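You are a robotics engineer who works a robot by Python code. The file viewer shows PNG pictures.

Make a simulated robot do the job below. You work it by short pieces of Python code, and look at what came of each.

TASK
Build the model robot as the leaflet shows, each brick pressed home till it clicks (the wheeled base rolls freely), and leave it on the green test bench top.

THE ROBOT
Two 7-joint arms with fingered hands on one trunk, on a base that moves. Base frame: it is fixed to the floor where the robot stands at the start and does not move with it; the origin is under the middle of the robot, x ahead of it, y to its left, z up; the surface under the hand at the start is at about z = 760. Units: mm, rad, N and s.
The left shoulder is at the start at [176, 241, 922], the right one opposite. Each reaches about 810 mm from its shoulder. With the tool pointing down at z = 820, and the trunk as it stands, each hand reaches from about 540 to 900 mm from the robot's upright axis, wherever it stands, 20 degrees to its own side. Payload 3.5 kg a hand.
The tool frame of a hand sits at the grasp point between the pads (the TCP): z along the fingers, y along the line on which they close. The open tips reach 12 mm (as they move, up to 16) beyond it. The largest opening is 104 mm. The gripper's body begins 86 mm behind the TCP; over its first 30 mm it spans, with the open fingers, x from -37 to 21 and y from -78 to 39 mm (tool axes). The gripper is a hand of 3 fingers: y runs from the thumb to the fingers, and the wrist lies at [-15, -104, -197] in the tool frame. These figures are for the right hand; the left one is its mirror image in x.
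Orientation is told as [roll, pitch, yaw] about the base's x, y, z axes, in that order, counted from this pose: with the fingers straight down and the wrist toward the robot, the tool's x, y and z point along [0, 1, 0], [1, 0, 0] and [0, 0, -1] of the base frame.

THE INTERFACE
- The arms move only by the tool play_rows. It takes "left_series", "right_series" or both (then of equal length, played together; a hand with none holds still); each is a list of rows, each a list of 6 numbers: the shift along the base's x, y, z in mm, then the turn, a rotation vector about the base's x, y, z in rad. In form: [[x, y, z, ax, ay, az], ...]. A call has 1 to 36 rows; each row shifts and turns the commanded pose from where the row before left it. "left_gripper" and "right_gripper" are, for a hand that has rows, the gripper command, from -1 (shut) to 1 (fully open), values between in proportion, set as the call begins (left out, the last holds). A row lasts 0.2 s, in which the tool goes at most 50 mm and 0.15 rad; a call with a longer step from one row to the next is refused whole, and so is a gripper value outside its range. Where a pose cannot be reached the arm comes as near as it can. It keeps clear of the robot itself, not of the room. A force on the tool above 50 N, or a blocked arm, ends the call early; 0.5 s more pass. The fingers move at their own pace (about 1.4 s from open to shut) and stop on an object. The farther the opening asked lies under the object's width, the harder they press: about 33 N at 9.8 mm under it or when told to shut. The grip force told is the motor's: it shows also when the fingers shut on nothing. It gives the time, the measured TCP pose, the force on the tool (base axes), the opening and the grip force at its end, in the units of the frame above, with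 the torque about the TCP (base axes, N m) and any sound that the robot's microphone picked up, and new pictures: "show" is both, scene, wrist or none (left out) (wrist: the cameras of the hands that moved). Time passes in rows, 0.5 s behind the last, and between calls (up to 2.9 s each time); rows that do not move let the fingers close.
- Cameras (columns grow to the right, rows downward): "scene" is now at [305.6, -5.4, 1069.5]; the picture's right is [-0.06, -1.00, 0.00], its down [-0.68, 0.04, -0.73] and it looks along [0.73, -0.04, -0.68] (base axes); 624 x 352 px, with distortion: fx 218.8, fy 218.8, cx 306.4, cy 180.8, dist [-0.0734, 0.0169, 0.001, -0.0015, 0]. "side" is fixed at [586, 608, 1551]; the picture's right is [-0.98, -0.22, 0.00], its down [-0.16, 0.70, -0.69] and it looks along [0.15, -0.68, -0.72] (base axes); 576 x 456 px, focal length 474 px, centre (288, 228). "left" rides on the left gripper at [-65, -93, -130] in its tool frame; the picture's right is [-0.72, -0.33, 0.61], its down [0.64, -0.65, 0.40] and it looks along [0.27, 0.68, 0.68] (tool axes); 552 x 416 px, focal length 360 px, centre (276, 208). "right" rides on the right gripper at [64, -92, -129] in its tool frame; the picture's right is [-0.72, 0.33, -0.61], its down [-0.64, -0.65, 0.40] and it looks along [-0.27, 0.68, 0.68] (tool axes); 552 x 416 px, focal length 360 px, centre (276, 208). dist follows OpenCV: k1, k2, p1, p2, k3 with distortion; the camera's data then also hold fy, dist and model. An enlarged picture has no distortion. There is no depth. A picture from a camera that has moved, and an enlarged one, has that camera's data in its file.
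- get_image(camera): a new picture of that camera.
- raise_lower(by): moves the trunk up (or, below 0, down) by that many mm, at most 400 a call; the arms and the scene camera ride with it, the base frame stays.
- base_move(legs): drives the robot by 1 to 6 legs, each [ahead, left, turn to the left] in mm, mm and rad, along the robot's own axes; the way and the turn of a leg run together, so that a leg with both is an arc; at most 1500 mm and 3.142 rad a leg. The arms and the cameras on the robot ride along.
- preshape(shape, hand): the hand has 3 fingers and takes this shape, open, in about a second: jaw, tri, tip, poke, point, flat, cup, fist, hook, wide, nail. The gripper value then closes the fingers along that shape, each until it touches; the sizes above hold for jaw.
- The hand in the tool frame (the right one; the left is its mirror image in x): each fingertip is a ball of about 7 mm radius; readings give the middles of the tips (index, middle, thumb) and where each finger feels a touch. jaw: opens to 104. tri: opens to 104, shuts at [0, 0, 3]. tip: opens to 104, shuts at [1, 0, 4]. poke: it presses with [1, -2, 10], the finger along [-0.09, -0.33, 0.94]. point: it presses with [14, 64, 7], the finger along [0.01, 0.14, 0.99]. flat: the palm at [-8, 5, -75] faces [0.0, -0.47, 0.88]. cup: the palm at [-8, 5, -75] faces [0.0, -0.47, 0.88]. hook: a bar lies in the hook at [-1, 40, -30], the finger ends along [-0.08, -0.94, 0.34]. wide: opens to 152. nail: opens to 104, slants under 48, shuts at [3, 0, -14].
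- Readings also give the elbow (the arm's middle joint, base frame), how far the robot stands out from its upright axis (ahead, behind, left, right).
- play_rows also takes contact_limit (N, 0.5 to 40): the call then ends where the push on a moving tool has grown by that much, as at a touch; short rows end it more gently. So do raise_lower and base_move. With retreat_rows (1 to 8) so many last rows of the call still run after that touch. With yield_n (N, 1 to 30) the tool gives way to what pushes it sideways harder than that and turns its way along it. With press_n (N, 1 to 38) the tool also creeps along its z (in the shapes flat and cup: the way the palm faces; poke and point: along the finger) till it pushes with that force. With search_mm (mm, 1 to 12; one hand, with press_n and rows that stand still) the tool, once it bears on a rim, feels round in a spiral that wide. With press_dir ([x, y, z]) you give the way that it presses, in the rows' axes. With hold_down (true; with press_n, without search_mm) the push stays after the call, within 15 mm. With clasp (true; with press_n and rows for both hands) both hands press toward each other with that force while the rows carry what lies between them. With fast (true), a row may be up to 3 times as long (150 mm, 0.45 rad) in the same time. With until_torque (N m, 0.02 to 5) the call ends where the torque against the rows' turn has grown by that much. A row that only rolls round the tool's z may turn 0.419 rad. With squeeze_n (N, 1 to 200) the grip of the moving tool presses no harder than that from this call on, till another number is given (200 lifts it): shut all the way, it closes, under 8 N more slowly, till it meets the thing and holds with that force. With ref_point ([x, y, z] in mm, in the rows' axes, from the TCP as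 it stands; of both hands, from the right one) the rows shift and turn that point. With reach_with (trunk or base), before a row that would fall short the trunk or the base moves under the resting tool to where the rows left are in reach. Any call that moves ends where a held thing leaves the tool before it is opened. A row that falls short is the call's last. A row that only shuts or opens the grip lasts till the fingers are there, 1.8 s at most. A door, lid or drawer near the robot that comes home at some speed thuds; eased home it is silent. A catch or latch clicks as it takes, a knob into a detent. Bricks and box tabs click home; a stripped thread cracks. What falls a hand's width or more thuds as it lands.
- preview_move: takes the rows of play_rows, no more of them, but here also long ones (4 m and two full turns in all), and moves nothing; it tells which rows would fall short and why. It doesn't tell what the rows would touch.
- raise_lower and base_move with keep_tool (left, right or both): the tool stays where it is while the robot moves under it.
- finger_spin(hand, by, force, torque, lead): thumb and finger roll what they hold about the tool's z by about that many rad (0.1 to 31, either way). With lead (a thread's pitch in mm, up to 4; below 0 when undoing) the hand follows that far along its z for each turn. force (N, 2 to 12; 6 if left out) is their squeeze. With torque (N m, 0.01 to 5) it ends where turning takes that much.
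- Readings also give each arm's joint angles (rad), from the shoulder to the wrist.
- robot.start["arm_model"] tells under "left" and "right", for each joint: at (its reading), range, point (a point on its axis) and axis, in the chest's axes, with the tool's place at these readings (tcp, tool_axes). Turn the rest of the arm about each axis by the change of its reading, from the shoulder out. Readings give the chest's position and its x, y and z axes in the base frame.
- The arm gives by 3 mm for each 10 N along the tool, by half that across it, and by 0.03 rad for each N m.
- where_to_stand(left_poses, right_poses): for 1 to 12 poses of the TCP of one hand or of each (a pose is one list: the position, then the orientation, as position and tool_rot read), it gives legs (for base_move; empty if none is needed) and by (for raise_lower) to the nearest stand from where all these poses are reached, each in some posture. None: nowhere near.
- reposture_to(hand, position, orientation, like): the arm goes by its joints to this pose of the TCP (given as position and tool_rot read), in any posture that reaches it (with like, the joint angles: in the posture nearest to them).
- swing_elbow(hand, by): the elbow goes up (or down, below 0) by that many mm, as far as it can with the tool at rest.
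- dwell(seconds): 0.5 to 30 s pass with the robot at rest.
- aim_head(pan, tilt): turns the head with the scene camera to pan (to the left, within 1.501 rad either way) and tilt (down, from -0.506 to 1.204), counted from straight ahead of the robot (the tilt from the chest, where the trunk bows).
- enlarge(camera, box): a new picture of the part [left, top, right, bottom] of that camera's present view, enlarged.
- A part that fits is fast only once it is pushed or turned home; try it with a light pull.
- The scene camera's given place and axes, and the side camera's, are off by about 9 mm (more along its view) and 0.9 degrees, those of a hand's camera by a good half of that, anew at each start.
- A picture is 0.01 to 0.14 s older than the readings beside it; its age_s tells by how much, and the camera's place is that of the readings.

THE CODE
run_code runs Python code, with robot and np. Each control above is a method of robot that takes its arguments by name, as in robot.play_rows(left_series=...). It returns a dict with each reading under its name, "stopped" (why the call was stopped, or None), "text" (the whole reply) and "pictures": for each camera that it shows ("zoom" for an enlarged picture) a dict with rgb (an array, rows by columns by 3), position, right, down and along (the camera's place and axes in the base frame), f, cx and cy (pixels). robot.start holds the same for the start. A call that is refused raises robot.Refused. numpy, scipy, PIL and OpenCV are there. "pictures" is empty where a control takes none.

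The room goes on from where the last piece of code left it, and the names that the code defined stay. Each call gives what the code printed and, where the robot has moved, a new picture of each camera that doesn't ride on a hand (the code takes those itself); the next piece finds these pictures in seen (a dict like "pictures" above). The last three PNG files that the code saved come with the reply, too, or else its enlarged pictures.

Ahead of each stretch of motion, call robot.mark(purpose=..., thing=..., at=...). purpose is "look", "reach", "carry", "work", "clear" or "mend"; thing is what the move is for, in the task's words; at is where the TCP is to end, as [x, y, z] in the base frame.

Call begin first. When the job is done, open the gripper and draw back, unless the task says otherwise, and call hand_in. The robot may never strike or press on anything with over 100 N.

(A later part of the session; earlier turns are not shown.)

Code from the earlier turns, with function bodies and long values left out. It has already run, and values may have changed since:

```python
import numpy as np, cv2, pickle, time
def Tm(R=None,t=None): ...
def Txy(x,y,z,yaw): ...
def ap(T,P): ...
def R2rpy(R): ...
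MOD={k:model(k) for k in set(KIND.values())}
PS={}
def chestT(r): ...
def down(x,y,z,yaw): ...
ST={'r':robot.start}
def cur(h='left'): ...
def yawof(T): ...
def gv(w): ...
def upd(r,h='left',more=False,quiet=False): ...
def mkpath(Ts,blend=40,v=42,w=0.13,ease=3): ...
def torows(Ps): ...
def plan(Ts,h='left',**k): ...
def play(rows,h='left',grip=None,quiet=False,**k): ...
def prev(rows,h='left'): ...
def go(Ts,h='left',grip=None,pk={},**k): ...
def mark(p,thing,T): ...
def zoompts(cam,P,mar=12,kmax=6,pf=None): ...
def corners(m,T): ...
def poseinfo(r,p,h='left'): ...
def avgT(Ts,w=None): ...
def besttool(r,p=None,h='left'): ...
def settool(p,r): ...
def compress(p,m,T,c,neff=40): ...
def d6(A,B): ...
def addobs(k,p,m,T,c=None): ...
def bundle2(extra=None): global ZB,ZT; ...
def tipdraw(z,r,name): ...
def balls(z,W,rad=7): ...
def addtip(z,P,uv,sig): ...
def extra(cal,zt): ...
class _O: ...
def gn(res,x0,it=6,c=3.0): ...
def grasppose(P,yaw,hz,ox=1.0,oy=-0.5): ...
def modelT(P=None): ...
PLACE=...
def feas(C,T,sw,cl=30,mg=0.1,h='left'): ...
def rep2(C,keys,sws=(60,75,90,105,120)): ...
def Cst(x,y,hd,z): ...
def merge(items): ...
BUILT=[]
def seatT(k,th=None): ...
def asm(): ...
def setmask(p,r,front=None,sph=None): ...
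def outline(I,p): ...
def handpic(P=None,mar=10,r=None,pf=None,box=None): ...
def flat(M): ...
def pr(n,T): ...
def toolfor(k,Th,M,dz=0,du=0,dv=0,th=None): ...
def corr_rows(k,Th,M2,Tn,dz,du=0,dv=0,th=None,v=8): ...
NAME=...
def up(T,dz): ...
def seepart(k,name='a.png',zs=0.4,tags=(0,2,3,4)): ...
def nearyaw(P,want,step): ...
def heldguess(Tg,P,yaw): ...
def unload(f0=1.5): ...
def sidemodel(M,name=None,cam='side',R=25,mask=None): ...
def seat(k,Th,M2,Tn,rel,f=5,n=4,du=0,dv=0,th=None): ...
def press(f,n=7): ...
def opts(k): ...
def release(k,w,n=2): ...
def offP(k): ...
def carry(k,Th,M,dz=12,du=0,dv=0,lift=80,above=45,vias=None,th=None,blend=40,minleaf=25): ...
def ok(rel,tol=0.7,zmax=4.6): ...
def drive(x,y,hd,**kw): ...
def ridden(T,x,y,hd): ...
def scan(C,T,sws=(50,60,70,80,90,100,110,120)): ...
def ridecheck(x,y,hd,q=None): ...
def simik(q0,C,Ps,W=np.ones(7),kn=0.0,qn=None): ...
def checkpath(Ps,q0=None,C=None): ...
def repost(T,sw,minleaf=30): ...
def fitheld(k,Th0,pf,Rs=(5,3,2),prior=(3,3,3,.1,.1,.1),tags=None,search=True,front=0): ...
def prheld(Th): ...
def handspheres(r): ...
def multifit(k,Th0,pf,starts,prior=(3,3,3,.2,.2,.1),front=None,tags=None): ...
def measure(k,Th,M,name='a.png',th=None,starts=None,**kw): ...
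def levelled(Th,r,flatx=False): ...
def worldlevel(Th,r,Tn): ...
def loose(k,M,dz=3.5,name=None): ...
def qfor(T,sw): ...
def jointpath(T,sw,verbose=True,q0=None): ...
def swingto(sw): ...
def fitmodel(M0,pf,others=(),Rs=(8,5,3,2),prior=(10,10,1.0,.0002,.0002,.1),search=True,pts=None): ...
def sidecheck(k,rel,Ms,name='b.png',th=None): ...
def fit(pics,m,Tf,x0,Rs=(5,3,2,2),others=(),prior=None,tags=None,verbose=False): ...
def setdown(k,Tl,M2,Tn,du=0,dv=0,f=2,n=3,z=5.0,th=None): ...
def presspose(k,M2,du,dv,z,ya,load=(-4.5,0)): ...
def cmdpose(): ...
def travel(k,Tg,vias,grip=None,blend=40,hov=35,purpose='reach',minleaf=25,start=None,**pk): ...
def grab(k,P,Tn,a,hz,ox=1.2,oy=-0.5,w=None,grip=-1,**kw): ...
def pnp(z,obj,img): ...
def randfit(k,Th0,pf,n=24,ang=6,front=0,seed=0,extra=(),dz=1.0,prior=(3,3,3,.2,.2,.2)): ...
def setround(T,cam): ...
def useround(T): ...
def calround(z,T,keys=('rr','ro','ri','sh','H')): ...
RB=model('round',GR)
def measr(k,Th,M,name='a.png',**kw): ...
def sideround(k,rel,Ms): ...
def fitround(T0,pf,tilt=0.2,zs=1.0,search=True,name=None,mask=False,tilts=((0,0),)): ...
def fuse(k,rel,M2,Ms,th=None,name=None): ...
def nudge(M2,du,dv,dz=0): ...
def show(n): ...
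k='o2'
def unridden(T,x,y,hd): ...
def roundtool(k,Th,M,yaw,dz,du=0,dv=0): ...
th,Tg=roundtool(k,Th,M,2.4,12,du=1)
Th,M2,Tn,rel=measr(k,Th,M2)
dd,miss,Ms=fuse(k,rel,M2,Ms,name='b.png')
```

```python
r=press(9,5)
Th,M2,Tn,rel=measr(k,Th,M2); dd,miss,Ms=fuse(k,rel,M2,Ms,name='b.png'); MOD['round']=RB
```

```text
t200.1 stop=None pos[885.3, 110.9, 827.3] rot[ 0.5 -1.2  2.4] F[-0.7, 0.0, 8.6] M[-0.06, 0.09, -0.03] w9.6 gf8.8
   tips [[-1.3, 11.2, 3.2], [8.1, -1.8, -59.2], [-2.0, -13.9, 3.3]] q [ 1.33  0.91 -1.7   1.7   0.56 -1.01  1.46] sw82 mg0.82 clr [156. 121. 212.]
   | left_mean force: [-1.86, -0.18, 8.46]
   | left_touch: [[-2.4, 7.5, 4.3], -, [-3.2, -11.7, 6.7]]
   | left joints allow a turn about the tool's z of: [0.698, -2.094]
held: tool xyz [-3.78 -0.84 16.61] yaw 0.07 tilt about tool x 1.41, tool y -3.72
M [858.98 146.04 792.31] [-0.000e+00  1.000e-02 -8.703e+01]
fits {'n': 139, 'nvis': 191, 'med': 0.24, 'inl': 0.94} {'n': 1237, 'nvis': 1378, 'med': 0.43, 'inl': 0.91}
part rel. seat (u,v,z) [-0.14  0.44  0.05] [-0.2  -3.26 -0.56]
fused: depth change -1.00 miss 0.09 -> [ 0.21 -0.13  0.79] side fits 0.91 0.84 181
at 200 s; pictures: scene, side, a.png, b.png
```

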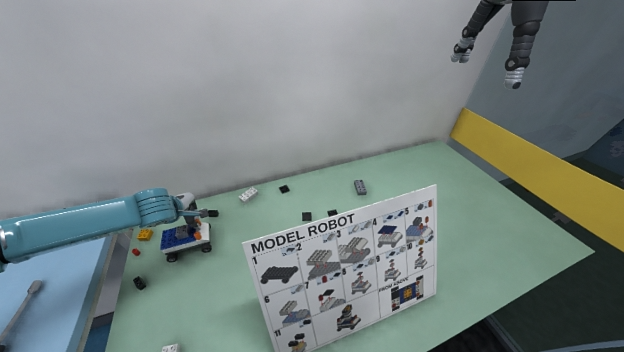

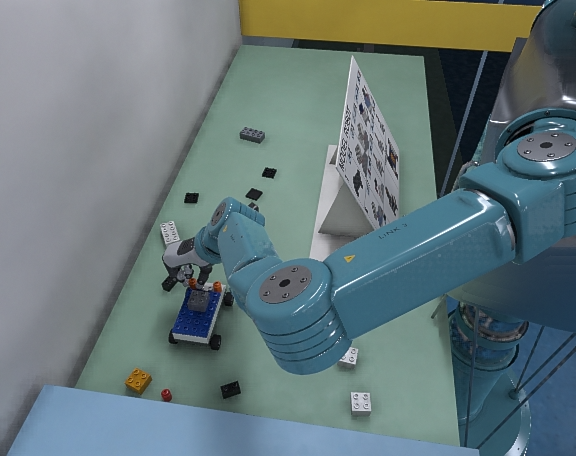

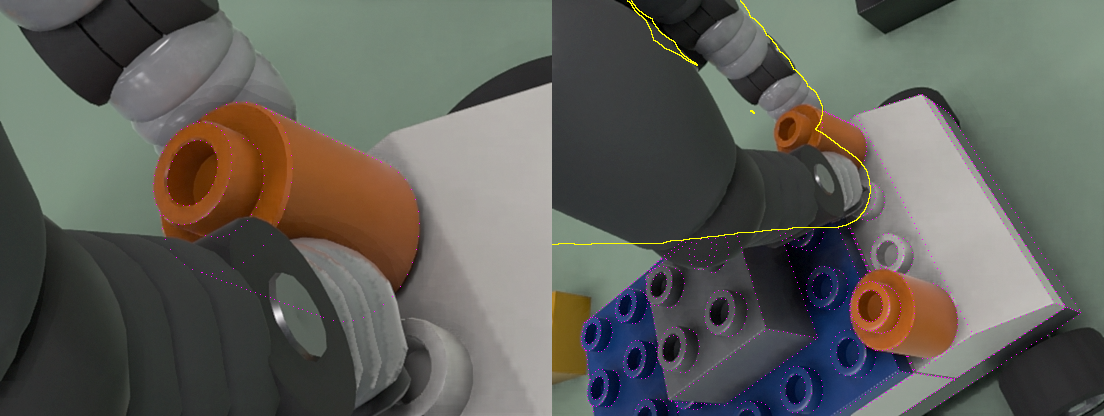

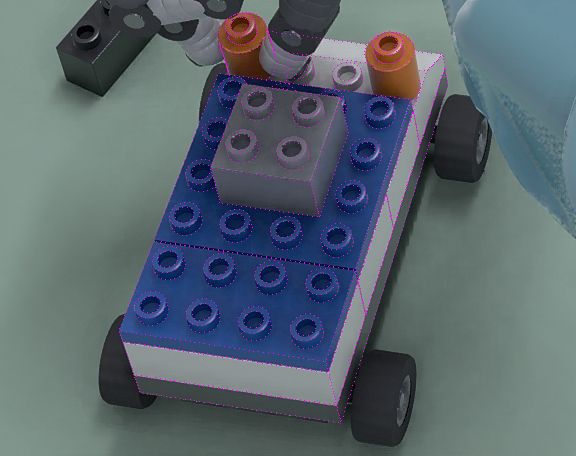

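```python
mark('mend',NAME[k],up(cur(),2.5)); unload()
play([[0]*6],grip=gv(17),squeeze_n=200,quiet=True)
Tn=cur(); d=Tn[:3,:3]@np.array([-2.0,0,0])
play([[d[0]/2,d[1]/2,1.4,0,0,0]]*2)
Th,M2,Tn,rel=measr(k,Tm(None,[2,0,2.8])@Th,M2)
```

```text
t200.8 stop=None pos[885.7, 110.6, 827.5] rot[ 0.6 -1.1  2.4] F[-1.3, 0.1, 1.6] M[-0.01, 0.01, 0.02] w9.6 gf7.9
   tips [[-1.3, 11.2, 3.2], [8.1, -1.8, -59.2], [-2.3, -13.2, 3.8]] q [ 1.33  0.91 -1.7   1.7   0.56 -1.02  1.46] sw82 mg0.82 clr [157. 121. 212.]
   | left_touch: [[-2.4, 7.3, 4.6], -, [-2.0, -10.7, 4.4]]
   | left joints allow a turn about the tool's z of: [0.698, -2.094]
t203.1 stop=None pos[886.1, 111.0, 829.0] rot[ 0.7 -1.1  2.3] F[-0.5, 0.2, -0.5] M[-0.04, 0.03, 0.04] w16.0 gf0.0
   tips [[-0.7, 15.9, 5.6], [8.3, -3.9, -52.0], [-1.3, -16.5, 3.0]] q [ 1.34  0.91 -1.7   1.7   0.56 -1.02  1.46] sw83 mg0.81 clr [155. 121. 213.]
   | left joints allow a turn about the tool's z of: [0.698, -2.094]
held: tool xyz [-2.8  -1.24 19.17] yaw 0.07 tilt about tool x 1.97, tool y -3.79
M [859.77 146.22 791.89] [-0.000e+00  1.000e-02 -8.714e+01]
fits {'n': 147, 'nvis': 191, 'med': 0.24, 'inl': 0.91} {'n': 1183, 'nvis': 1341, 'med': 0.44, 'inl': 0.91}
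part rel. seat (u,v,z) [-0.22  0.57 -0.11] [-0.77 -3.11 -0.49]
at 203 s; pictures: scene, side, a.png
```

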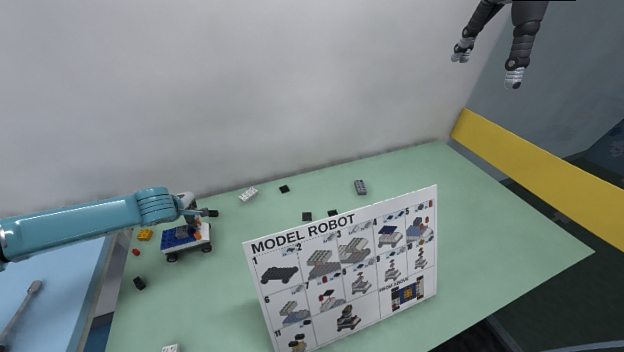

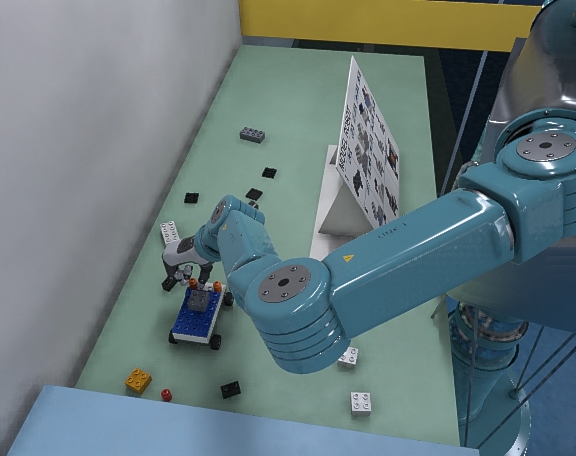

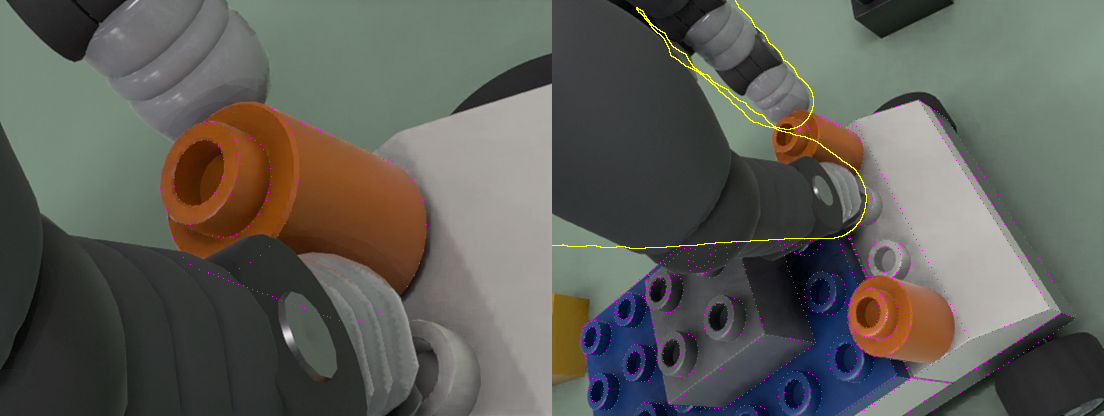

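```python
mark('work',NAME[k],up(cur(),-1))
play([[0]*6],grip=-1,squeeze_n=8)
r=press(8,7)
Th,M2,Tn,rel=measr(k,Th,M2); dd,miss,Ms=fuse(k,rel,M2,Ms,name='b.png'); MOD['round']=RB
```

```text
t204.2 stop=None pos[886.1, 110.9, 828.8] rot[ 0.7 -1.1  2.3] F[-0.9, -0.5, -0.3] M[0.02, -0.01, 0.0] w11.3 gf7.5
   tips [[-0.6, 11.4, 4.1], [9.5, -3.1, -50.6], [-0.6, -15.7, 2.7]] q [ 1.34  0.91 -1.7   1.7   0.56 -1.02  1.46] sw83 mg0.81 clr [155. 122. 213.]
   | left_mean force: [-0.28, 0.01, 0.33]
   | left_touch: [[-0.8, 6.3, 3.7], -, [-1.6, -8.8, 3.8]]
   | left joints allow a turn about the tool's z of: [0.698, -2.094]
t205.8 stop=None pos[887.7, 109.8, 828.1] rot[ 0.4 -1.4  2.3] F[-0.9, -0.2, 7.5] M[0.02, 0.03, -0.02] w11.4 gf7.7
   tips [[-0.6, 11.4, 4.1], [9.2, -2.3, -58.9], [0.2, -15.5, 1.8]] q [ 1.33  0.91 -1.7   1.7   0.55 -1.02  1.47] sw83 mg0.82 clr [156. 122. 211.]
   | left_mean force: [-0.22, -0.05, 6.23]
   | left_touch: [[-0.5, 6.0, 3.8], -, [-1.2, -8.3, 2.2]]
   | left joints allow a turn about the tool's z of: [0.698, -2.094]
   | heard: click
held: tool xyz [-2.09 -1.54 18.02] yaw -0.03 tilt about tool x 1.56, tool y -0.55
M [859.94 145.91 792.27] [ -0.     0.   -87.28]
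fits {'n': 140, 'nvis': 193, 'med': 0.28, 'inl': 0.94} {'n': 1178, 'nvis': 1337, 'med': 0.31, 'inl': 0.91}
part rel. seat (u,v,z) [-0.28  0.69 -1.12] [-0.1  -0.13 -0.42]
fused: depth change -1.26 miss 0.09 -> [ 0.17 -0.03 -0.18] side fits 0.9 0.88 169
at 206 s; pictures: scene, side, a.png, b.png
```

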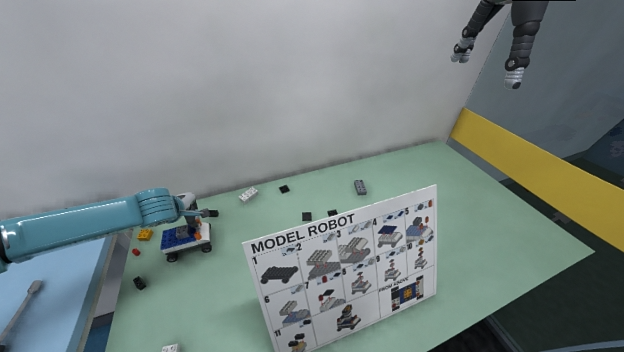

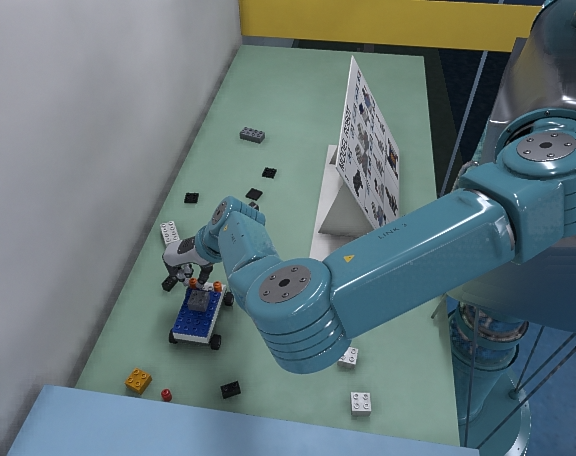

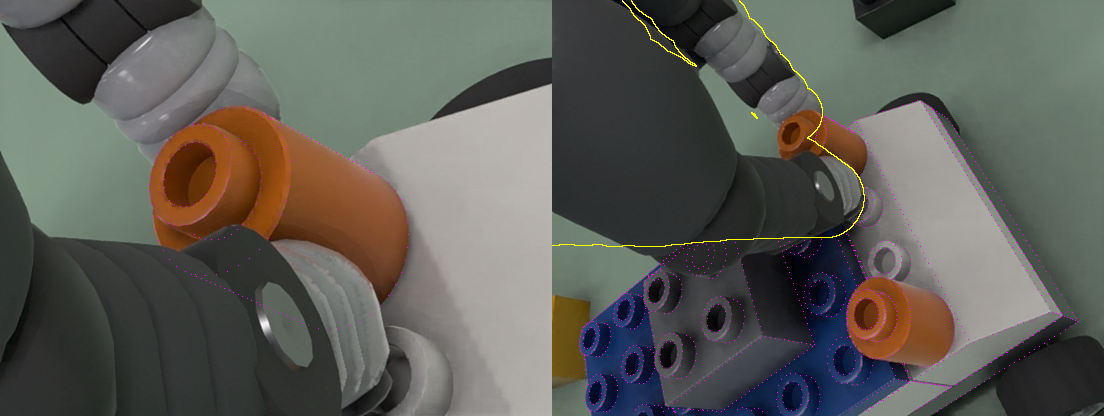

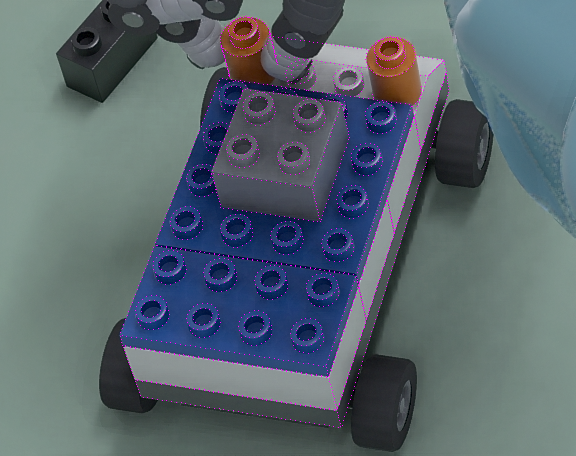

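```python
BUILT.append('o2'); M=flat(M2); pr('M',M)
def tryfrom(stands,Tg,lift=75,hov=60,via=None):
    r=ST['r']; C=chestT(r); q0=np.array(r['left_joint angles']); T0=cur(); Tl=up(T0,lift); ql=simik(q0,C,mkpath([T0,Tl]))[-1] if lift else q0
    X,Y,Hd=r['robot x, y, heading']
    for st in stands:
        st=st or (X,Y,np.degrees(Hd)); B=Txy(st[0],st[1],0,np.radians(st[2]))@np.linalg.inv(Txy(X,Y,0,Hd)); Tr=B@Tl
        Ps=mkpath([Tr]+(via or [])+[up(Tg,hov),Tg]); print(np.round(st),'ride',ridecheck(*st,q=ql),'TCP',Tr[:3,3].round(0),checkpath(Ps,q0=ql,C=B@C),'dist',np.linalg.norm(ap(Tg,[15,-104,-197])-ap(B@C,[20,240.5,0])).round(0))
k='w24d'; P=offP(k); a=nearyaw(P,-56,np.pi); Tg=grasppose(P,a,17.5,1.2); print(np.degrees(a))
tryfrom([None,(298,-55,-13),(298,-70,-22),(298,-100,-25),(298,-120,-20),(298,-130,-28),(295,-200,-33)],Tg)
```

```text
M [859.94 145.91 791.3 ] [  0.     0.   -87.28]
-55.521990566129155
[279. -58. -13.] ride [143. 122. 243.] TCP [888. 110. 903.] min leaf 103 wall 40 blue 25 joint margin -40.40; end [325.4, 615.1, 340.7, -40.4, 136.2] maxdq 41.34 dist 622.0
[298 -55 -13] ride [143. 103. 239.] TCP [905. 116. 903.] min leaf 108 wall 29 blue 225 joint margin -11.26; end [316.1, 597.4, 225.2, -11.3, -76.2] maxdq 21.30 dist 607.0
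[298 -70 -22] ride [140.  92. 243.] TCP [925.   4. 903.] min leaf 148 wall 26 blue 257 joint margin 0.57; end [158.3, 25.9, 256.7, 0.6, 89.6] maxdq 0.37 dist 571.0
[ 298 -100  -25] ride [136.  93. 243.] TCP [928. -59. 903.] min leaf 144 wall 26 blue 259 joint margin 0.71; end [159.3, 25.9, 258.7, 0.8, 83.5] maxdq 0.43 dist 558.0
[ 298 -120  -20] ride [135.  96. 243.] TCP [922. -24. 903.] min leaf 132 wall 26 blue 271 joint margin 0.55; end [132.4, 25.9, 272.3, 0.5, 89.7] maxdq 0.39 dist 573.0
[ 298 -130  -28] ride [133.  96. 243.] TCP [ 929. -122.  903.] min leaf 142 wall 26 blue 268 joint margin 0.70; end [150.0, 26.0, 268.4, 0.8, 78.5] maxdq 0.45 dist 547.0
[ 295 -200  -33] ride [124. 105. 243.] TCP [ 924. -247.  903.] min leaf 118 wall 26 blue 284 joint margin 0.52; end [117.8, 26.1, 284.0, 0.5, 68.8] maxdq 0.62 dist 541.0
at 206 s; pictures: none, as the robot has not moved
```

```python
def seatpose(k,yaw,h=17): c=ap(M,PLACE[k]); return down(c[0],c[1],c[2]+h,np.radians(yaw))
def pickpose(k,yaw,h=17): return down(PS[k][0],PS[k][1],759.7+h,np.radians(yaw))
for st in [(281,-55,-13),(298,-70,-22),(298,-90,-25),(290,-110,-25),(295,-150,-25),(295,-200,-33)]:
    C=Cst(*st,1212.5); print(st)
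    for nm,T in [('pick w24d',pickpose('w24d',-56)),('put w24d',seatpose('w24d',3)),('pick red 0',pickpose('red',0)),('pick red 20',pickpose('red',20)),('put red',seatpose('red',3)),('tile -15',pickpose('tile',-15,0)),('tile -105',pickpose('tile',-105,0)),('tile 75',pickpose('tile',75,0)),('put tile -87',seatpose('tile',-87,0)),('put tile 93',seatpose('tile',93,0))]:
        print('   %-13s'%nm,scan(C,T))
```

```text
(281, -55, -13)
   pick w24d     d624 - - - - - - - -
   put w24d      d400 50:L190/m-0.02 60:L190/m0.22 70:L190/m0.54 80:L190/m0.68 90:L190/m0.68 100:L190/m0.68 110:L190/m0.68 120:L190/m0.68
   pick red 0    d465 50:L309/m0.20 60:L309/m0.56 70:L309/m1.01 80:L309/m1.02 90:L309/m1.02 100:L309/m1.02 110:L309/m1.02 120:L309/m1.02
   pick red 20   d455 50:L299/m0.16 60:L299/m0.48 70:L299/m0.88 80:L299/m0.97 90:L299/m0.97 100:L299/m0.97 110:L299/m0.97 120:L299/m0.95
   put red       d370 50:L179/m-0.13 60:L179/m0.11 70:L179/m0.47 80:L179/m0.55 90:L179/m0.55 100:L179/m0.55 110:L179/m0.55 120:L179/m0.55
   tile -15      d566 50:L6/m0.13 60:L3/m0.17 70:L0/m0.20 80:L-3/m0.23 90:L-7/m0.24 100:L-11/m0.25 110:L-15/m0.25 120:L-18/m0.24
   tile -105     d637 - - - - - - - -
   tile 75       d692 - - - - - - - -
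   put tile -87  d534 50:L310/m0.02 60:L310/m0.23 70:L310/m0.43 80:L310/m0.62 90:L308/m0.79 100:L305/m0.79 110:L301/m0.70 120:L295/m0.61
   put tile 93   d505 50:L204/m0.20 60:L204/m0.39 70:L204/m0.39 80:L204/m0.30 90:L203/m0.21 100:L200/m0.13 110:L197/m0.06 120:L193/m0.00
(298, -70, -22)
   pick w24d     d573 50:L158/m0.03 60:L159/m0.28 70:L158/m0.51 80:L157/m0.54 90:L154/m0.54 100:L150/m0.54 110:L146/m0.54 120:L140/m0.54
   put w24d      d362 50:L190/m-0.38 60:L190/m-0.08 70:L190/m0.51 80:L190/m0.51 90:L190/m0.51 100:L190/m0.51 110:L190/m0.51 120:L190/m0.51
   pick red 0    d441 50:L274/m0.18 60:L274/m0.89 70:L274/m0.83 80:L274/m0.78 90:L274/m0.80 100:L274/m0.83 110:L274/m0.88 120:L273/m0.89
   pick red 20   d427 50:L274/m0.09 60:L274/m0.82 70:L274/m0.82 80:L274/m0.82 90:L274/m0.82 100:L274/m0.82 110:L274/m0.82 120:L272/m0.82
   put red       d333 50:L179/m-0.48 60:L179/m-0.51 70:L179/m0.39 80:L179/m0.39 90:L179/m0.39 100:L179/m0.39 110:L179/m0.39 120:L179/m0.39
   tile -15      d512 50:L50/m0.16 60:L51/m0.31 70:L49/m0.47 80:L45/m0.59 90:L40/m0.62 100:L34/m0.63 110:L29/m0.62 120:L24/m0.60
   tile -105     d581 50:L47/m-0.11 60:L46/m0.08 70:L45/m0.27 80:L44/m0.31 90:L42/m0.31 100:L40/m0.31 110:L37/m0.31 120:L34/m0.31
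   tile 75       d637 - - - - - - - -
   put tile -87  d500 50:L273/m0.08 60:L274/m0.30 70:L273/m0.50 80:L273/m0.68 90:L272/m0.85 100:L270/m0.79 110:L267/m0.68 120:L262/m0.57
   put tile 93   d454 50:L204/m0.09 60:L204/m0.27 70:L204/m0.31 80:L204/m0.27 90:L204/m0.16 100:L204/m0.06 110:L203/m-0.02 120:L198/m-0.08
(298, -90, -25)
   pick w24d     d560 50:L165/m0.05 60:L165/m0.33 70:L164/m0.59 80:L162/m0.72 90:L158/m0.72 100:L153/m0.72 110:L147/m0.72 120:L140/m0.72
   put w24d      d360 50:L190/m-0.36 60:L190/m-0.12 70:L190/m0.30 80:L190/m0.50 90:L190/m0.50 100:L190/m0.50 110:L190/m0.50 120:L190/m0.50
   pick red 0    d447 50:L254/m-0.11 60:L254/m0.32 70:L254/m0.44 80:L254/m0.53 90:L254/m0.61 100:L254/m0.69 110:L254/m0.77 120:L251/m0.85
   pick red 20   d431 50:L254/m-0.01 60:L254/m0.54 70:L254/m0.56 80:L254/m0.61 90:L254/m0.67 100:L254/m0.73 110:L253/m0.80 120:L250/m0.84
   put red       d333 50:L179/m-0.17 60:L179/m-0.88 70:L179/m-0.26 80:L179/m0.21 90:L179/m0.39 100:L179/m0.39 110:L179/m0.39 120:L179/m0.39
   tile -15      d489 50:L58/m0.16 60:L59/m0.31 70:L58/m0.47 80:L55/m0.65 90:L50/m0.77 100:L43/m0.78 110:L37/m0.77 120:L32/m0.74
   tile -105     d561 50:L96/m-0.08 60:L94/m0.15 70:L91/m0.38 80:L87/m0.59 90:L82/m0.71 100:L76/m0.71 110:L69/m0.70 120:L61/m0.68
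   tile 75       d612 - - - - - - - -
   put tile -87  d502 50:L253/m0.02 60:L253/m0.30 70:L253/m0.50 80:L252/m0.68 90:L251/m0.84 100:L249/m0.75 110:L245/m0.64 120:L240/m0.53
   put tile 93   d443 50:L204/m0.03 60:L204/m0.28 70:L204/m0.33 80:L204/m0.27 90:L204/m0.17 100:L204/m0.07 110:L200/m-0.01 120:L195/m-0.07
(290, -110, -25)
   pick w24d     d566 50:L148/m0.01 60:L147/m0.27 70:L146/m0.51 80:L144/m0.65 90:L140/m0.65 100:L136/m0.65 110:L130/m0.65 120:L124/m0.65
   put w24d      d373 50:L190/m-0.23 60:L190/m-0.53 70:L190/m0.17 80:L190/m0.48 90:L190/m0.56 100:L190/m0.56 110:L190/m0.56 120:L190/m0.56
   pick red 0    d463 50:L250/m0.13 60:L250/m0.38 70:L250/m0.48 80:L250/m0.56 90:L250/m0.64 100:L250/m0.72 110:L247/m0.79 120:L245/m0.87
   pick red 20   d446 50:L250/m0.91 60:L250/m0.54 70:L250/m0.57 80:L250/m0.62 90:L250/m0.68 100:L249/m0.75 110:L247/m0.81 120:L244/m0.88
   put red       d346 50:L179/m-0.33 60:L179/m-1.06 70:L179/m-0.26 80:L179/m0.17 90:L179/m0.39 100:L179/m0.44 110:L179/m0.44 120:L179/m0.44
   tile -15      d483 50:L57/m0.16 60:L57/m0.31 70:L57/m0.48 80:L52/m0.66 90:L46/m0.83 100:L39/m0.84 110:L32/m0.82 120:L28/m0.79
   tile -105     d559 50:L91/m-0.08 60:L88/m0.15 70:L84/m0.38 80:L80/m0.59 90:L74/m0.73 100:L68/m0.73 110:L60/m0.73 120:L52/m0.72
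   tile 75       d603 - - - - - - - -
   put tile -87  d516 50:L246/m0.08 60:L246/m0.28 70:L245/m0.47 80:L244/m0.65 90:L242/m0.79 100:L239/m0.70 110:L235/m0.61 120:L229/m0.51
   put tile 93   d451 50:L204/m0.03 60:L204/m0.30 70:L204/m0.39 80:L204/m0.30 90:L203/m0.19 100:L200/m0.10 110:L195/m0.03 120:L188/m-0.03
(295, -150, -25)
   pick w24d     d560 50:L138/m-0.01 60:L137/m0.26 70:L134/m0.51 80:L131/m0.72 90:L126/m0.72 100:L120/m0.72 110:L113/m0.72 120:L106/m0.72
   put w24d      d384 50:L190/m-0.41 60:L190/m-0.77 70:L190/m-0.04 80:L190/m0.28 90:L190/m0.46 100:L190/m0.59 110:L190/m0.61 120:L190/m0.61
   pick red 0    d482 50:L232/m0.10 60:L232/m0.31 70:L232/m0.43 80:L231/m0.52 90:L230/m0.61 100:L228/m0.69 110:L225/m0.78 120:L220/m0.86
   pick red 20   d462 50:L231/m0.02 60:L232/m0.33 70:L231/m0.44 80:L231/m0.54 90:L229/m0.62 100:L228/m0.70 110:L224/m0.78 120:L219/m0.86
   put red       d359 50:L179/m-0.77 60:L179/m-0.78 70:L179/m-0.27 80:L179/m0.06 90:L179/m0.28 100:L179/m0.44 110:L179/m0.50 120:L179/m0.50
   tile -15      d459 50:L62/m0.14 60:L62/m0.30 70:L60/m0.48 80:L56/m0.67 90:L48/m0.87 100:L40/m0.89 110:L33/m0.85 120:L28/m0.82
   tile -105     d542 50:L102/m-0.05 60:L97/m0.20 70:L92/m0.44 80:L85/m0.65 90:L77/m0.85 100:L68/m0.91 110:L59/m0.89 120:L48/m0.85
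   tile 75       d574 50:L31/m0.18 60:L29/m0.30 70:L25/m0.32 80:L18/m0.34 90:L10/m0.35 100:L2/m0.33 110:L-6/m0.30 120:L-14/m0.27
   put tile -87  d530 50:L222/m0.08 60:L222/m0.28 70:L221/m0.46 80:L219/m0.63 90:L217/m0.71 100:L212/m0.63 110:L207/m0.54 120:L201/m0.45
   put tile 93   d449 50:L204/m-0.02 60:L204/m0.28 70:L202/m0.44 80:L200/m0.33 90:L197/m0.23 100:L192/m0.14 110:L186/m0.07 120:L178/m0.01
(295, -200, -33)
   pick w24d     d543 50:L123/m-0.03 60:L119/m0.27 70:L114/m0.53 80:L109/m0.75 90:L102/m0.90 100:L94/m0.90 110:L84/m0.90 120:L73/m0.90
   put w24d      d403 50:L190/m-0.71 60:L190/m-0.42 70:L190/m-0.18 80:L190/m0.01 90:L190/m0.17 100:L190/m0.32 110:L186/m0.46 120:L178/m0.59
   pick red 0    d514 50:L191/m-0.04 60:L191/m0.09 70:L190/m0.20 80:L188/m0.31 90:L185/m0.41 100:L181/m0.51 110:L175/m0.61 120:L168/m0.71
   pick red 20   d490 50:L193/m-0.14 60:L193/m0.02 70:L191/m0.15 80:L189/m0.27 90:L186/m0.38 100:L182/m0.49 110:L176/m0.59 120:L169/m0.69
   put red       d383 50:L179/m-0.75 60:L179/m-0.49 70:L179/m-0.27 80:L179/m-0.08 90:L179/m0.08 100:L179/m0.24 110:L179/m0.38 120:L179/m0.52
   tile -15      d410 50:L69/m0.10 60:L68/m0.30 70:L66/m0.53 80:L61/m0.73 90:L52/m0.73 100:L40/m0.73 110:L31/m0.73 120:L25/m0.73
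   tile -105     d502 50:L111/m0.02 60:L103/m0.31 70:L94/m0.57 80:L83/m0.78 90:L71/m0.96 100:L59/m1.07 110:L46/m0.96 120:L34/m0.85
   tile 75       d513 50:L89/m0.15 60:L87/m0.16 70:L73/m0.18 80:L58/m0.22 90:L41/m0.26 100:L24/m0.18 110:L5/m0.11 120:L-15/m0.05
   put tile -87  d552 50:L175/m0.11 60:L173/m0.29 70:L171/m0.46 80:L169/m0.63 90:L165/m0.57 100:L160/m0.50 110:L153/m0.43 120:L146/m0.35
   put tile 93   d441 50:L183/m-0.54 60:L180/m-0.41 70:L176/m0.50 80:L171/m0.40 90:L165/m0.30 100:L157/m0.22 110:L147/m0.15 120:L136/m0.10
at 206 s; pictures: none, as the robot has not moved
```

```python
mark('clear',NAME['o2'],up(cur(),70)); unload()
play([[0,0,0.7,0,0,0]]*2,grip=gv(27),squeeze_n=200,quiet=True)
go([up(cur(),68)],v=30)
k='w24d'; mark('reach',NAME[k],Tg)
upd(robot.preshape(shape='jaw',hand='left'),quiet=True)
drive(297,-76,-22.5)
r=travel(k,Tg,[up(Tg,85)],grip=gv(82),hov=35)
Pp,Tn=seepart(k)
```

```text
t206.6 stop=None pos[887.0, 109.4, 828.5] rot[ 0.6 -1.2  2.4] F[-0.5, -0.8, 1.3] M[0.01, 0.04, 0.02] w11.3 gf8.1
   tips [[-0.6, 11.4, 4.1], [9.2, -2.3, -58.9], [1.1, -15.1, 2.8]] q [ 1.33  0.91 -1.69  1.7   0.56 -1.02  1.46] sw83 mg0.82 clr [156. 121. 212.]
   | left_touch: [[-1.2, 6.3, 4.3], -, [-1.6, -9.2, 2.4]]
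   | left joints allow a turn about the tool's z of: [0.698, -2.094]
t209.9 stop=None pos[888.0, 110.5, 896.7] rot[ 0.6 -1.2  2.4] F[0.3, 0.9, -0.2] M[-0.02, 0.01, 0.0] w27.3 gf0.0
   tips [[0.5, 20.8, 3.5], [9.0, -4.0, -48.1], [0.9, -21.9, 2.8]] q [ 1.44  0.97 -1.62  1.82  0.69 -1.15  1.36] sw86 mg0.69 clr [143. 122. 240.]
   | left joints allow a turn about the tool's z of: [2.269, -2.269]
leg [ 22. -12.] -0.161
t212.2 stop=None pos[923.0, -7.4, 897.1] rot[ 0.7 -1.1 -6.8] F[0.3, -0.7, 0.5] M[0.03, -0.01, 0.02] w104.0 gf0.0
   tips [[-5.9, 58.3, 3.2], [10.8, 59.1, 3.4], [-0.3, -60.8, 1.4]] q [ 1.44  0.97 -1.62  1.82  0.69 -1.15  1.36] sw86 mg0.69 clr [142.  93. 266.]
   | t: 212.2
   | trunk travel left (down, up): [-306.0, 448.0]
   | robot x, y, heading: [297.9, -72.5, -0.396]
   | stands out: [626.0, 240.0, 539.0, 514.0]
   | chest position: [337.2, -91.0, 1212.0]
   | chest axes: [[0.9174, -0.3785, -0.1229], [0.3814, 0.9244, 0.0004], [0.1135, -0.0473, 0.9924]]
   | head pan, tilt: [-0.058, 0.745]
min leaf 147 wall 25 blue 259 joint margin 0.72; end [181.7, 25.3, 258.8, 0.8, 87.6] maxdq 0.38
t214.6 stop=None pos[1006.3, -48.7, 809.9] rot[ -0.2   0.1 -55.3] F[0.8, 0.0, -0.4] M[-0.01, 0.01, 0.0] w82.9 gf0.1
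   tips [[-6.4, 47.9, 3.9], [10.8, 48.2, 3.7], [0.2, -48.7, 3.2]] q [ 1.27  0.61 -1.47  0.81  1.78 -0.65 -0.59] sw90 mg0.78 clr [181.  26. 255.]
   | left joints allow a turn about the tool's z of: [0.175, 0.0]
w24d seen [1006.7  -47.1  759.2] d [-1.6  0.6  0. ] dyaw 0.1 {'n': 436, 'nvis': 454, 'med': 0.25, 'inl': 0.97}
at 215 s; pictures: scene, side, a.png
```

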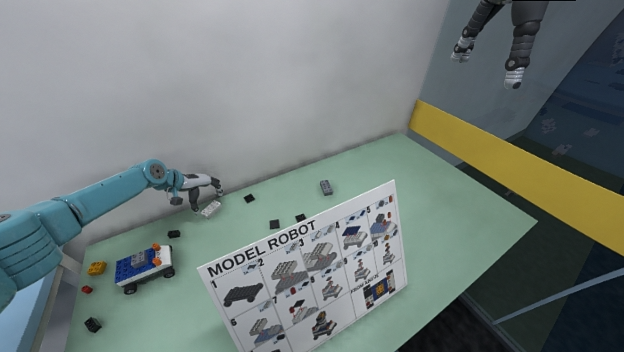

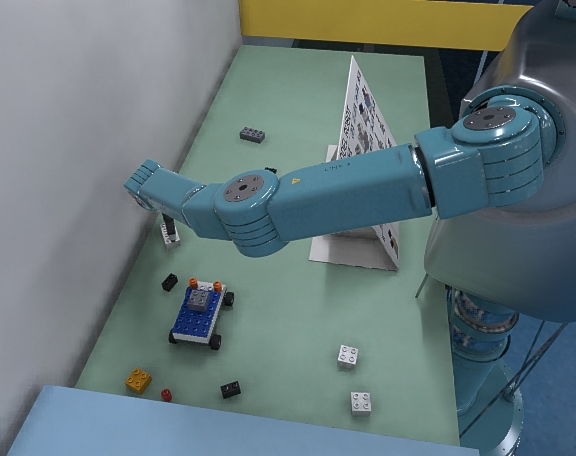

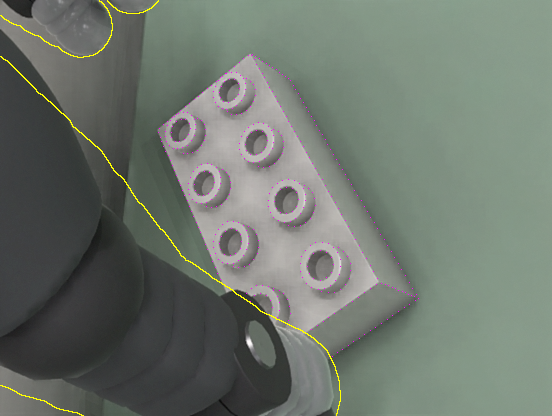

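```python
a=nearyaw(Pp,-56,np.pi); Th=grab(k,Pp,Tn,a,17.5,1.2,squeeze_n=200)
pf=handpic(); Th,z1,i1=fitheld(k,Th,pf); prheld(Th); print(i1)
Tg=toolfor(k,Th,M,12); print(np.degrees(R2rpy(Tg[:3,:3])))
Ps=plan([up(cur(),95),up(Tg,50),Tg]); print(checkpath(Ps),prev(torows(Ps)))
```

```text
t217.3 stop=None pos[1006.0, -46.3, 776.6] rot[  0.1  -0.1 -55.6] F[0.8, 0.7, 0.0] M[-0.03, -0.01, 0.04] w57.2 gf32.6
   tips [[-5.7, 33.2, 3.7], [10.7, 34.0, 3.9], [0.0, -38.5, 2.2]] q [ 1.2   0.53 -1.39  0.64  1.84 -0.64 -0.76] sw93 mg0.61 clr [159.  26. 250.]
   | left_mean force: [0.01, -0.04, 0.1]
   | left_touch: [[-6.3, 29.5, 3.5], [10.5, 29.2, 3.4], [0.2, -33.9, 2.9]]
   | left joints allow a turn about the tool's z of: [0.0, 0.0]
held: tool xyz [ 0.34 -2.84 16.85] yaw -0.66 tilt about tool x 0.04, tool y 0.32
{'n': 373, 'nvis': 386, 'med': 0.2482473033107343, 'inl': 0.9865951742627346}
[-0.31662145 -0.039015    3.38290791]
min leaf 169 wall 26 blue 138 joint margin 0.44; end [190.2, 141.9, 138.0, 0.5, 70.1] maxdq 0.31 every row is in reach
at 217 s; pictures: scene, side, 769_zoom.png
```

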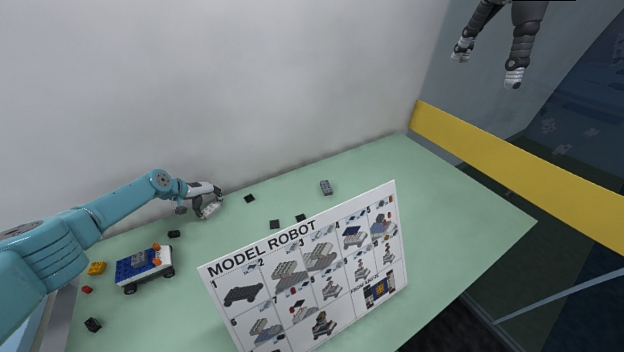

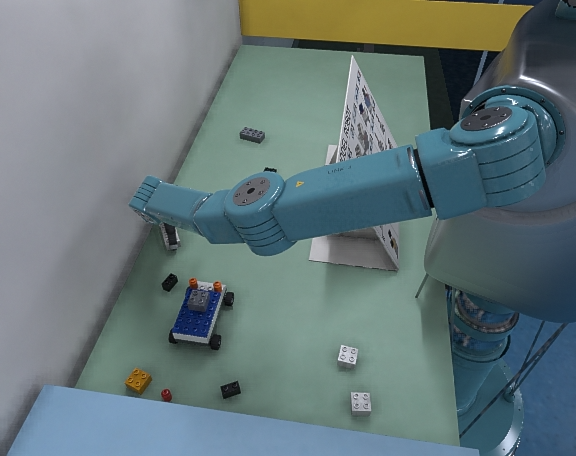

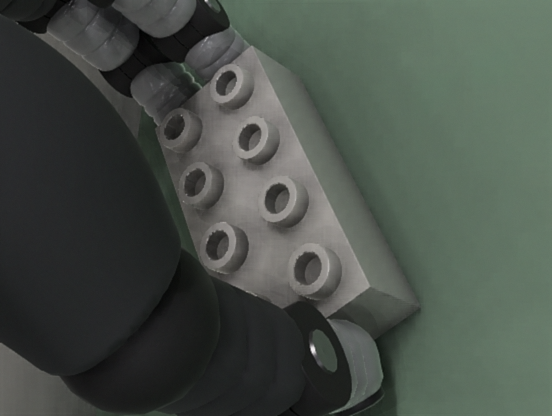

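```python
r=carry(k,Th,M,dz=12,lift=105,above=50)
Th,M2,Tn,rel=measure(k,Th,M)
Ms=sidemodel(M); dd,miss,Ms=fuse(k,rel,M2,Ms,name='b.png')
```

```text
min leaf 169 wall 26 blue 138 joint margin 0.44; end [190.2, 141.9, 138.0, 0.5, 70.0] maxdq 0.31
t220.6 stop=None pos[860.2, 193.8, 845.9] rot[-0.1 -0.2  3.2] F[-0.5, 0.8, 0.3] M[-0.03, -0.03, -0.02] w50.3 gf33.5
   tips [[-5.4, 33.0, 3.4], [10.6, 32.9, 4.2], [0.0, -38.5, 2.2]] q [ 1.27  1.51 -1.74  2.02  0.5  -0.85  1.49] sw70 mg0.50 clr [189. 142. 140.]
   | left_touch: [[-6.0, 28.6, 4.2], [11.3, 29.2, 3.7], [0.3, -35.1, 3.3]]
   | left joints allow a turn about the tool's z of: [0.524, -2.094]
held: tool xyz [-0.2  -3.3  16.48] yaw -0.07 tilt about tool x 0.14, tool y 0.09
M [859.4  146.18 791.61] [ -0.     0.   -87.37]
fits {'n': 366, 'nvis': 390, 'med': 0.25, 'inl': 0.99} {'n': 1800, 'nvis': 1897, 'med': 0.41, 'inl': 0.89}
part rel. seat (u,v,z) [ 1.16  0.17 12.86] [ 0.08 -0.06  0.56]
side M [861.51 146.26 791.3 ] [  0.     0.   -87.31]
{'n': 1192, 'nvis': 2548, 'med': 0.47, 'inl': 0.85}
fused: depth change 0.17 miss 0.02 -> [ 1.1   0.27 12.72] side fits 0.92 0.95 488
at 221 s; pictures: scene, side, a.png, b.png
```

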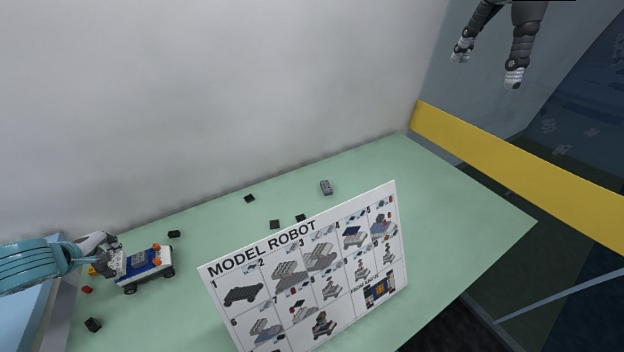

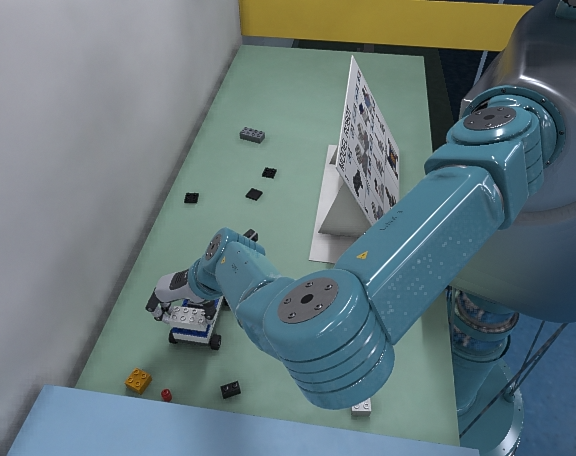

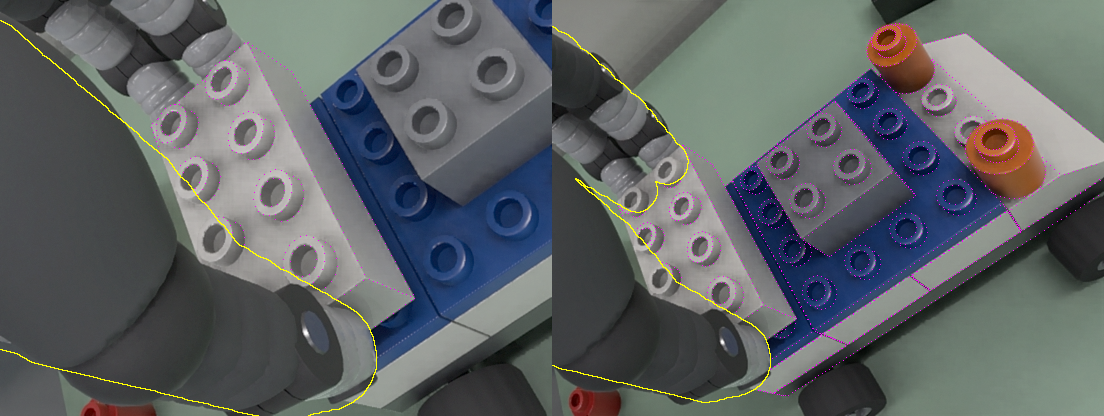

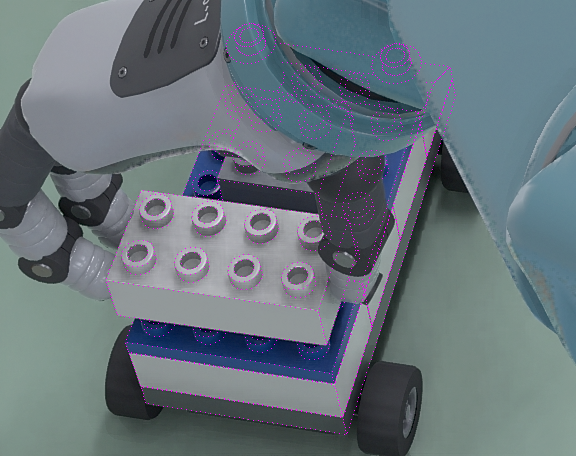

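```python
r=setdown(k,Th,M2,Tn,f=3,n=3,z=4.6)
Th,M2,Tn,rel=measure(k,Th,M2); dd,miss,Ms=fuse(k,rel,M2,Ms)
```

```text
t221.9 stop=None pos[861.6, 193.5, 837.0] rot[-0.1 -0.2  2.7] F[0.5, 0.4, 3.1] M[0.01, 0.05, 0.02] w50.2 gf33.3
   tips [[-5.4, 33.0, 3.4], [10.6, 32.9, 4.2], [0.0, -38.5, 2.2]] q [ 1.25  1.5  -1.74  2.    0.48 -0.83  1.51] sw69 mg0.52 clr [191. 142. 137.]
   | left_mean force: [-0.17, -0.25, 5.45]
   | left_touch: [[-6.1, 29.0, 3.7], [10.4, 28.6, 3.6], [-0.1, -34.0, 3.5]]
   | left joints allow a turn about the tool's z of: [0.349, -2.269]
held: tool xyz [-0.04 -3.36 16.39] yaw -0.07 tilt about tool x 0.18, tool y 0.45
M [859.99 145.95 791.6 ] [-0.000e+00  1.000e-02 -8.739e+01]
fits {'n': 372, 'nvis': 386, 'med': 0.26, 'inl': 0.99} {'n': 1766, 'nvis': 1857, 'med': 0.44, 'inl': 0.86}
part rel. seat (u,v,z) [1.01 0.27 4.1 ] [0.07 0.3  0.04]
fused: depth change 0.07 miss 0.14 -> [0.99 0.31 4.05] side fits 0.95 0.96 481
at 222 s; pictures: scene, side, a.png
```

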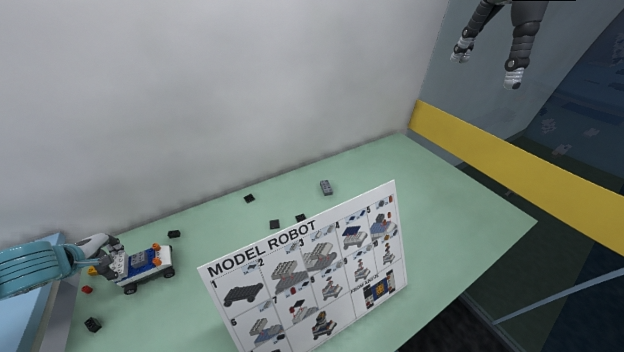

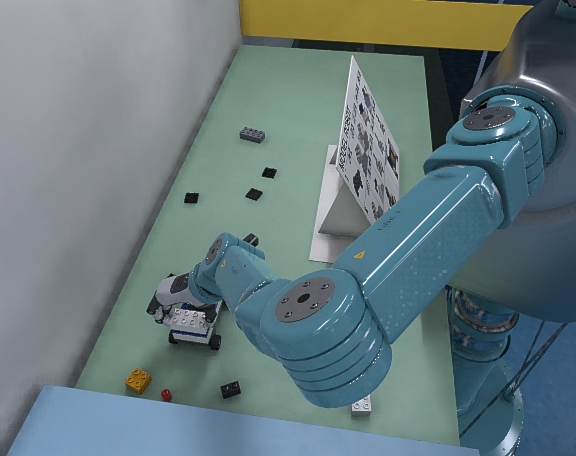

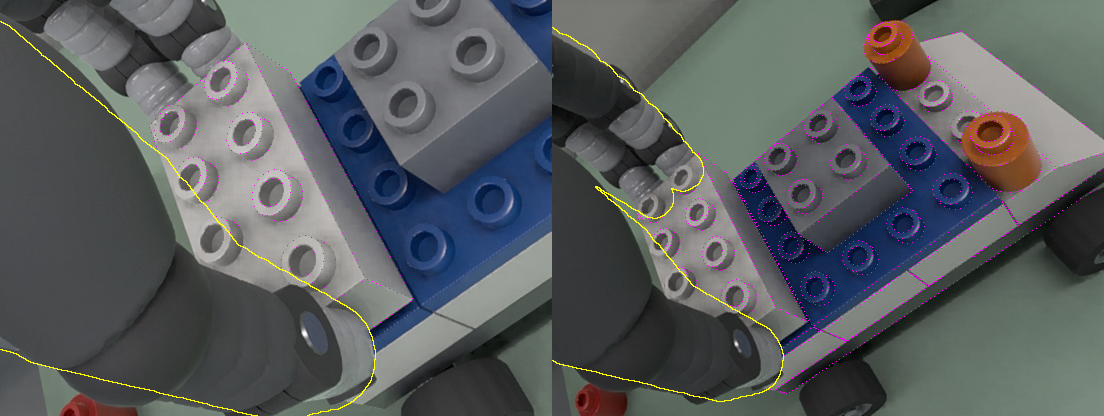

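```python
mark('work',NAME[k],toolfor(k,Th,M2,0))
r=play([nudge(M2,0,0,2.2),nudge(M2,-1.1,-0.3,0)],quiet=True)
r=press(4,4)
Th,M2,Tn,rel=measure(k,Th,M2); dd,miss,Ms=fuse(k,rel,M2,Ms)
```

```text
t223.6 stop=None pos[860.1, 193.9, 837.7] rot[-0.1 -0.2  2.8] F[-1.3, -0.7, 6.0] M[-0.04, 0.09, -0.02] w50.2 gf33.1
   tips [[-5.4, 33.0, 3.4], [10.6, 32.9, 4.2], [0.0, -38.5, 2.2]] q [ 1.25  1.5  -1.74  2.    0.48 -0.82  1.51] sw69 mg0.52 clr [192. 142. 135.]
   | left_mean force: [-0.53, -0.18, 2.47]
   | left_touch: [[-5.8, 28.1, 4.0], [10.7, 28.7, 4.0], [0.4, -35.8, 2.6]]
   | left joints allow a turn about the tool's z of: [0.349, -2.269]
held: tool xyz [-0.24 -3.57 16.24] yaw -0.05 tilt about tool x 0.32, tool y -0.30
M [859.95 144.9  792.2 ] [ -0.     0.   -87.35]
fits {'n': 375, 'nvis': 387, 'med': 0.26, 'inl': 0.99} {'n': 1787, 'nvis': 1862, 'med': 0.42, 'inl': 0.9}
part rel. seat (u,v,z) [-1.35 -0.65  4.31] [-0.07 -0.51  0.07]
fused: depth change 0.15 miss 0.14 -> [-1.4  -0.57  4.19] side fits 0.94 0.96 491
at 224 s; pictures: scene, side, a.png
```

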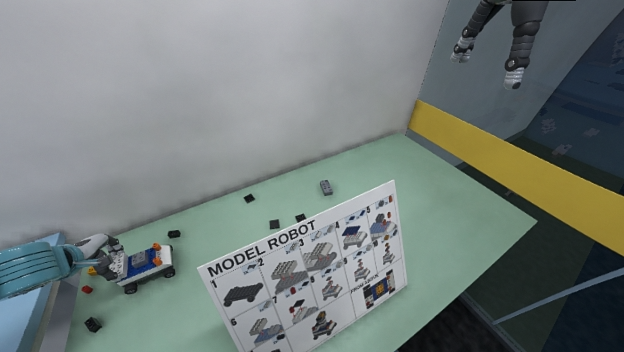

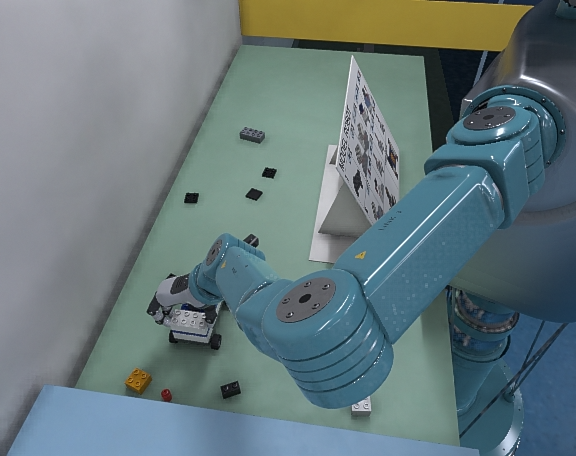

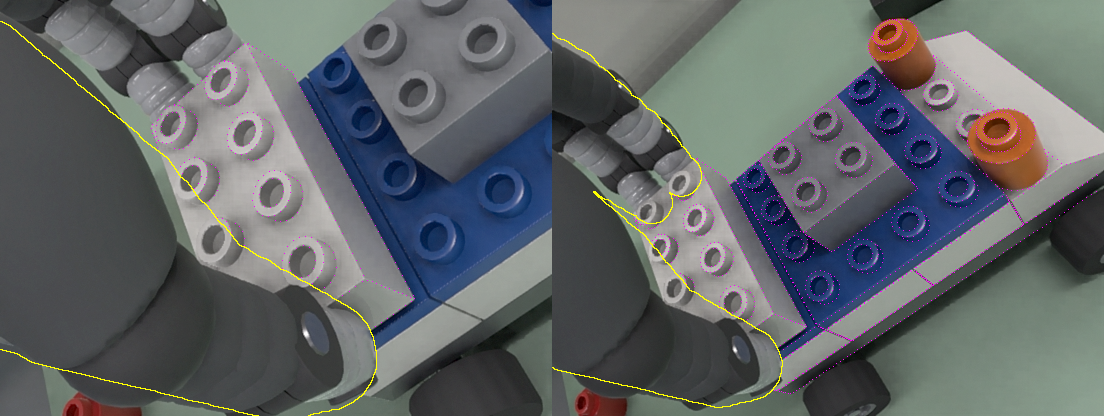

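```python
r=play([nudge(M2,0,0,3.6),nudge(M2,1.1,0.5,0)])
Th,M2,Tn,rel=measure(k,Th,M2); dd,miss,Ms=fuse(k,rel,M2,Ms)
```

```text
t224.3 stop=None pos[861.6, 192.6, 839.6] rot[ 0.  -0.2  2.7] F[-0.3, -0.6, -0.3] M[-0.02, -0.01, 0.01] w50.2 gf33.2
   tips [[-5.4, 33.0, 3.4], [10.6, 32.9, 4.2], [-1.1, -39.1, 3.9]] q [ 1.25  1.5  -1.74  2.    0.49 -0.83  1.5 ] sw69 mg0.51 clr [190. 142. 138.]
   | left_touch: [[-5.7, 29.6, 4.3], [10.3, 29.0, 3.9], [-0.3, -35.2, 2.5]]
   | left joints allow a turn about the tool's z of: [0.349, -2.269]
held: tool xyz [-0.1  -3.5  16.49] yaw -0.03 tilt about tool x 0.13, tool y 0.36
M [859.75 144.32 791.69] [ -0.     0.   -87.41]
fits {'n': 370, 'nvis': 385, 'med': 0.25, 'inl': 0.99} {'n': 1775, 'nvis': 1862, 'med': 0.43, 'inl': 0.9}
part rel. seat (u,v,z) [-0.29 -0.21  5.78] [0.06 0.24 0.1 ]
fused: depth change 0.10 miss 0.15 -> [-0.33 -0.16  5.7 ] side fits 0.94 0.96 492
at 224 s; pictures: scene, side, a.png
```

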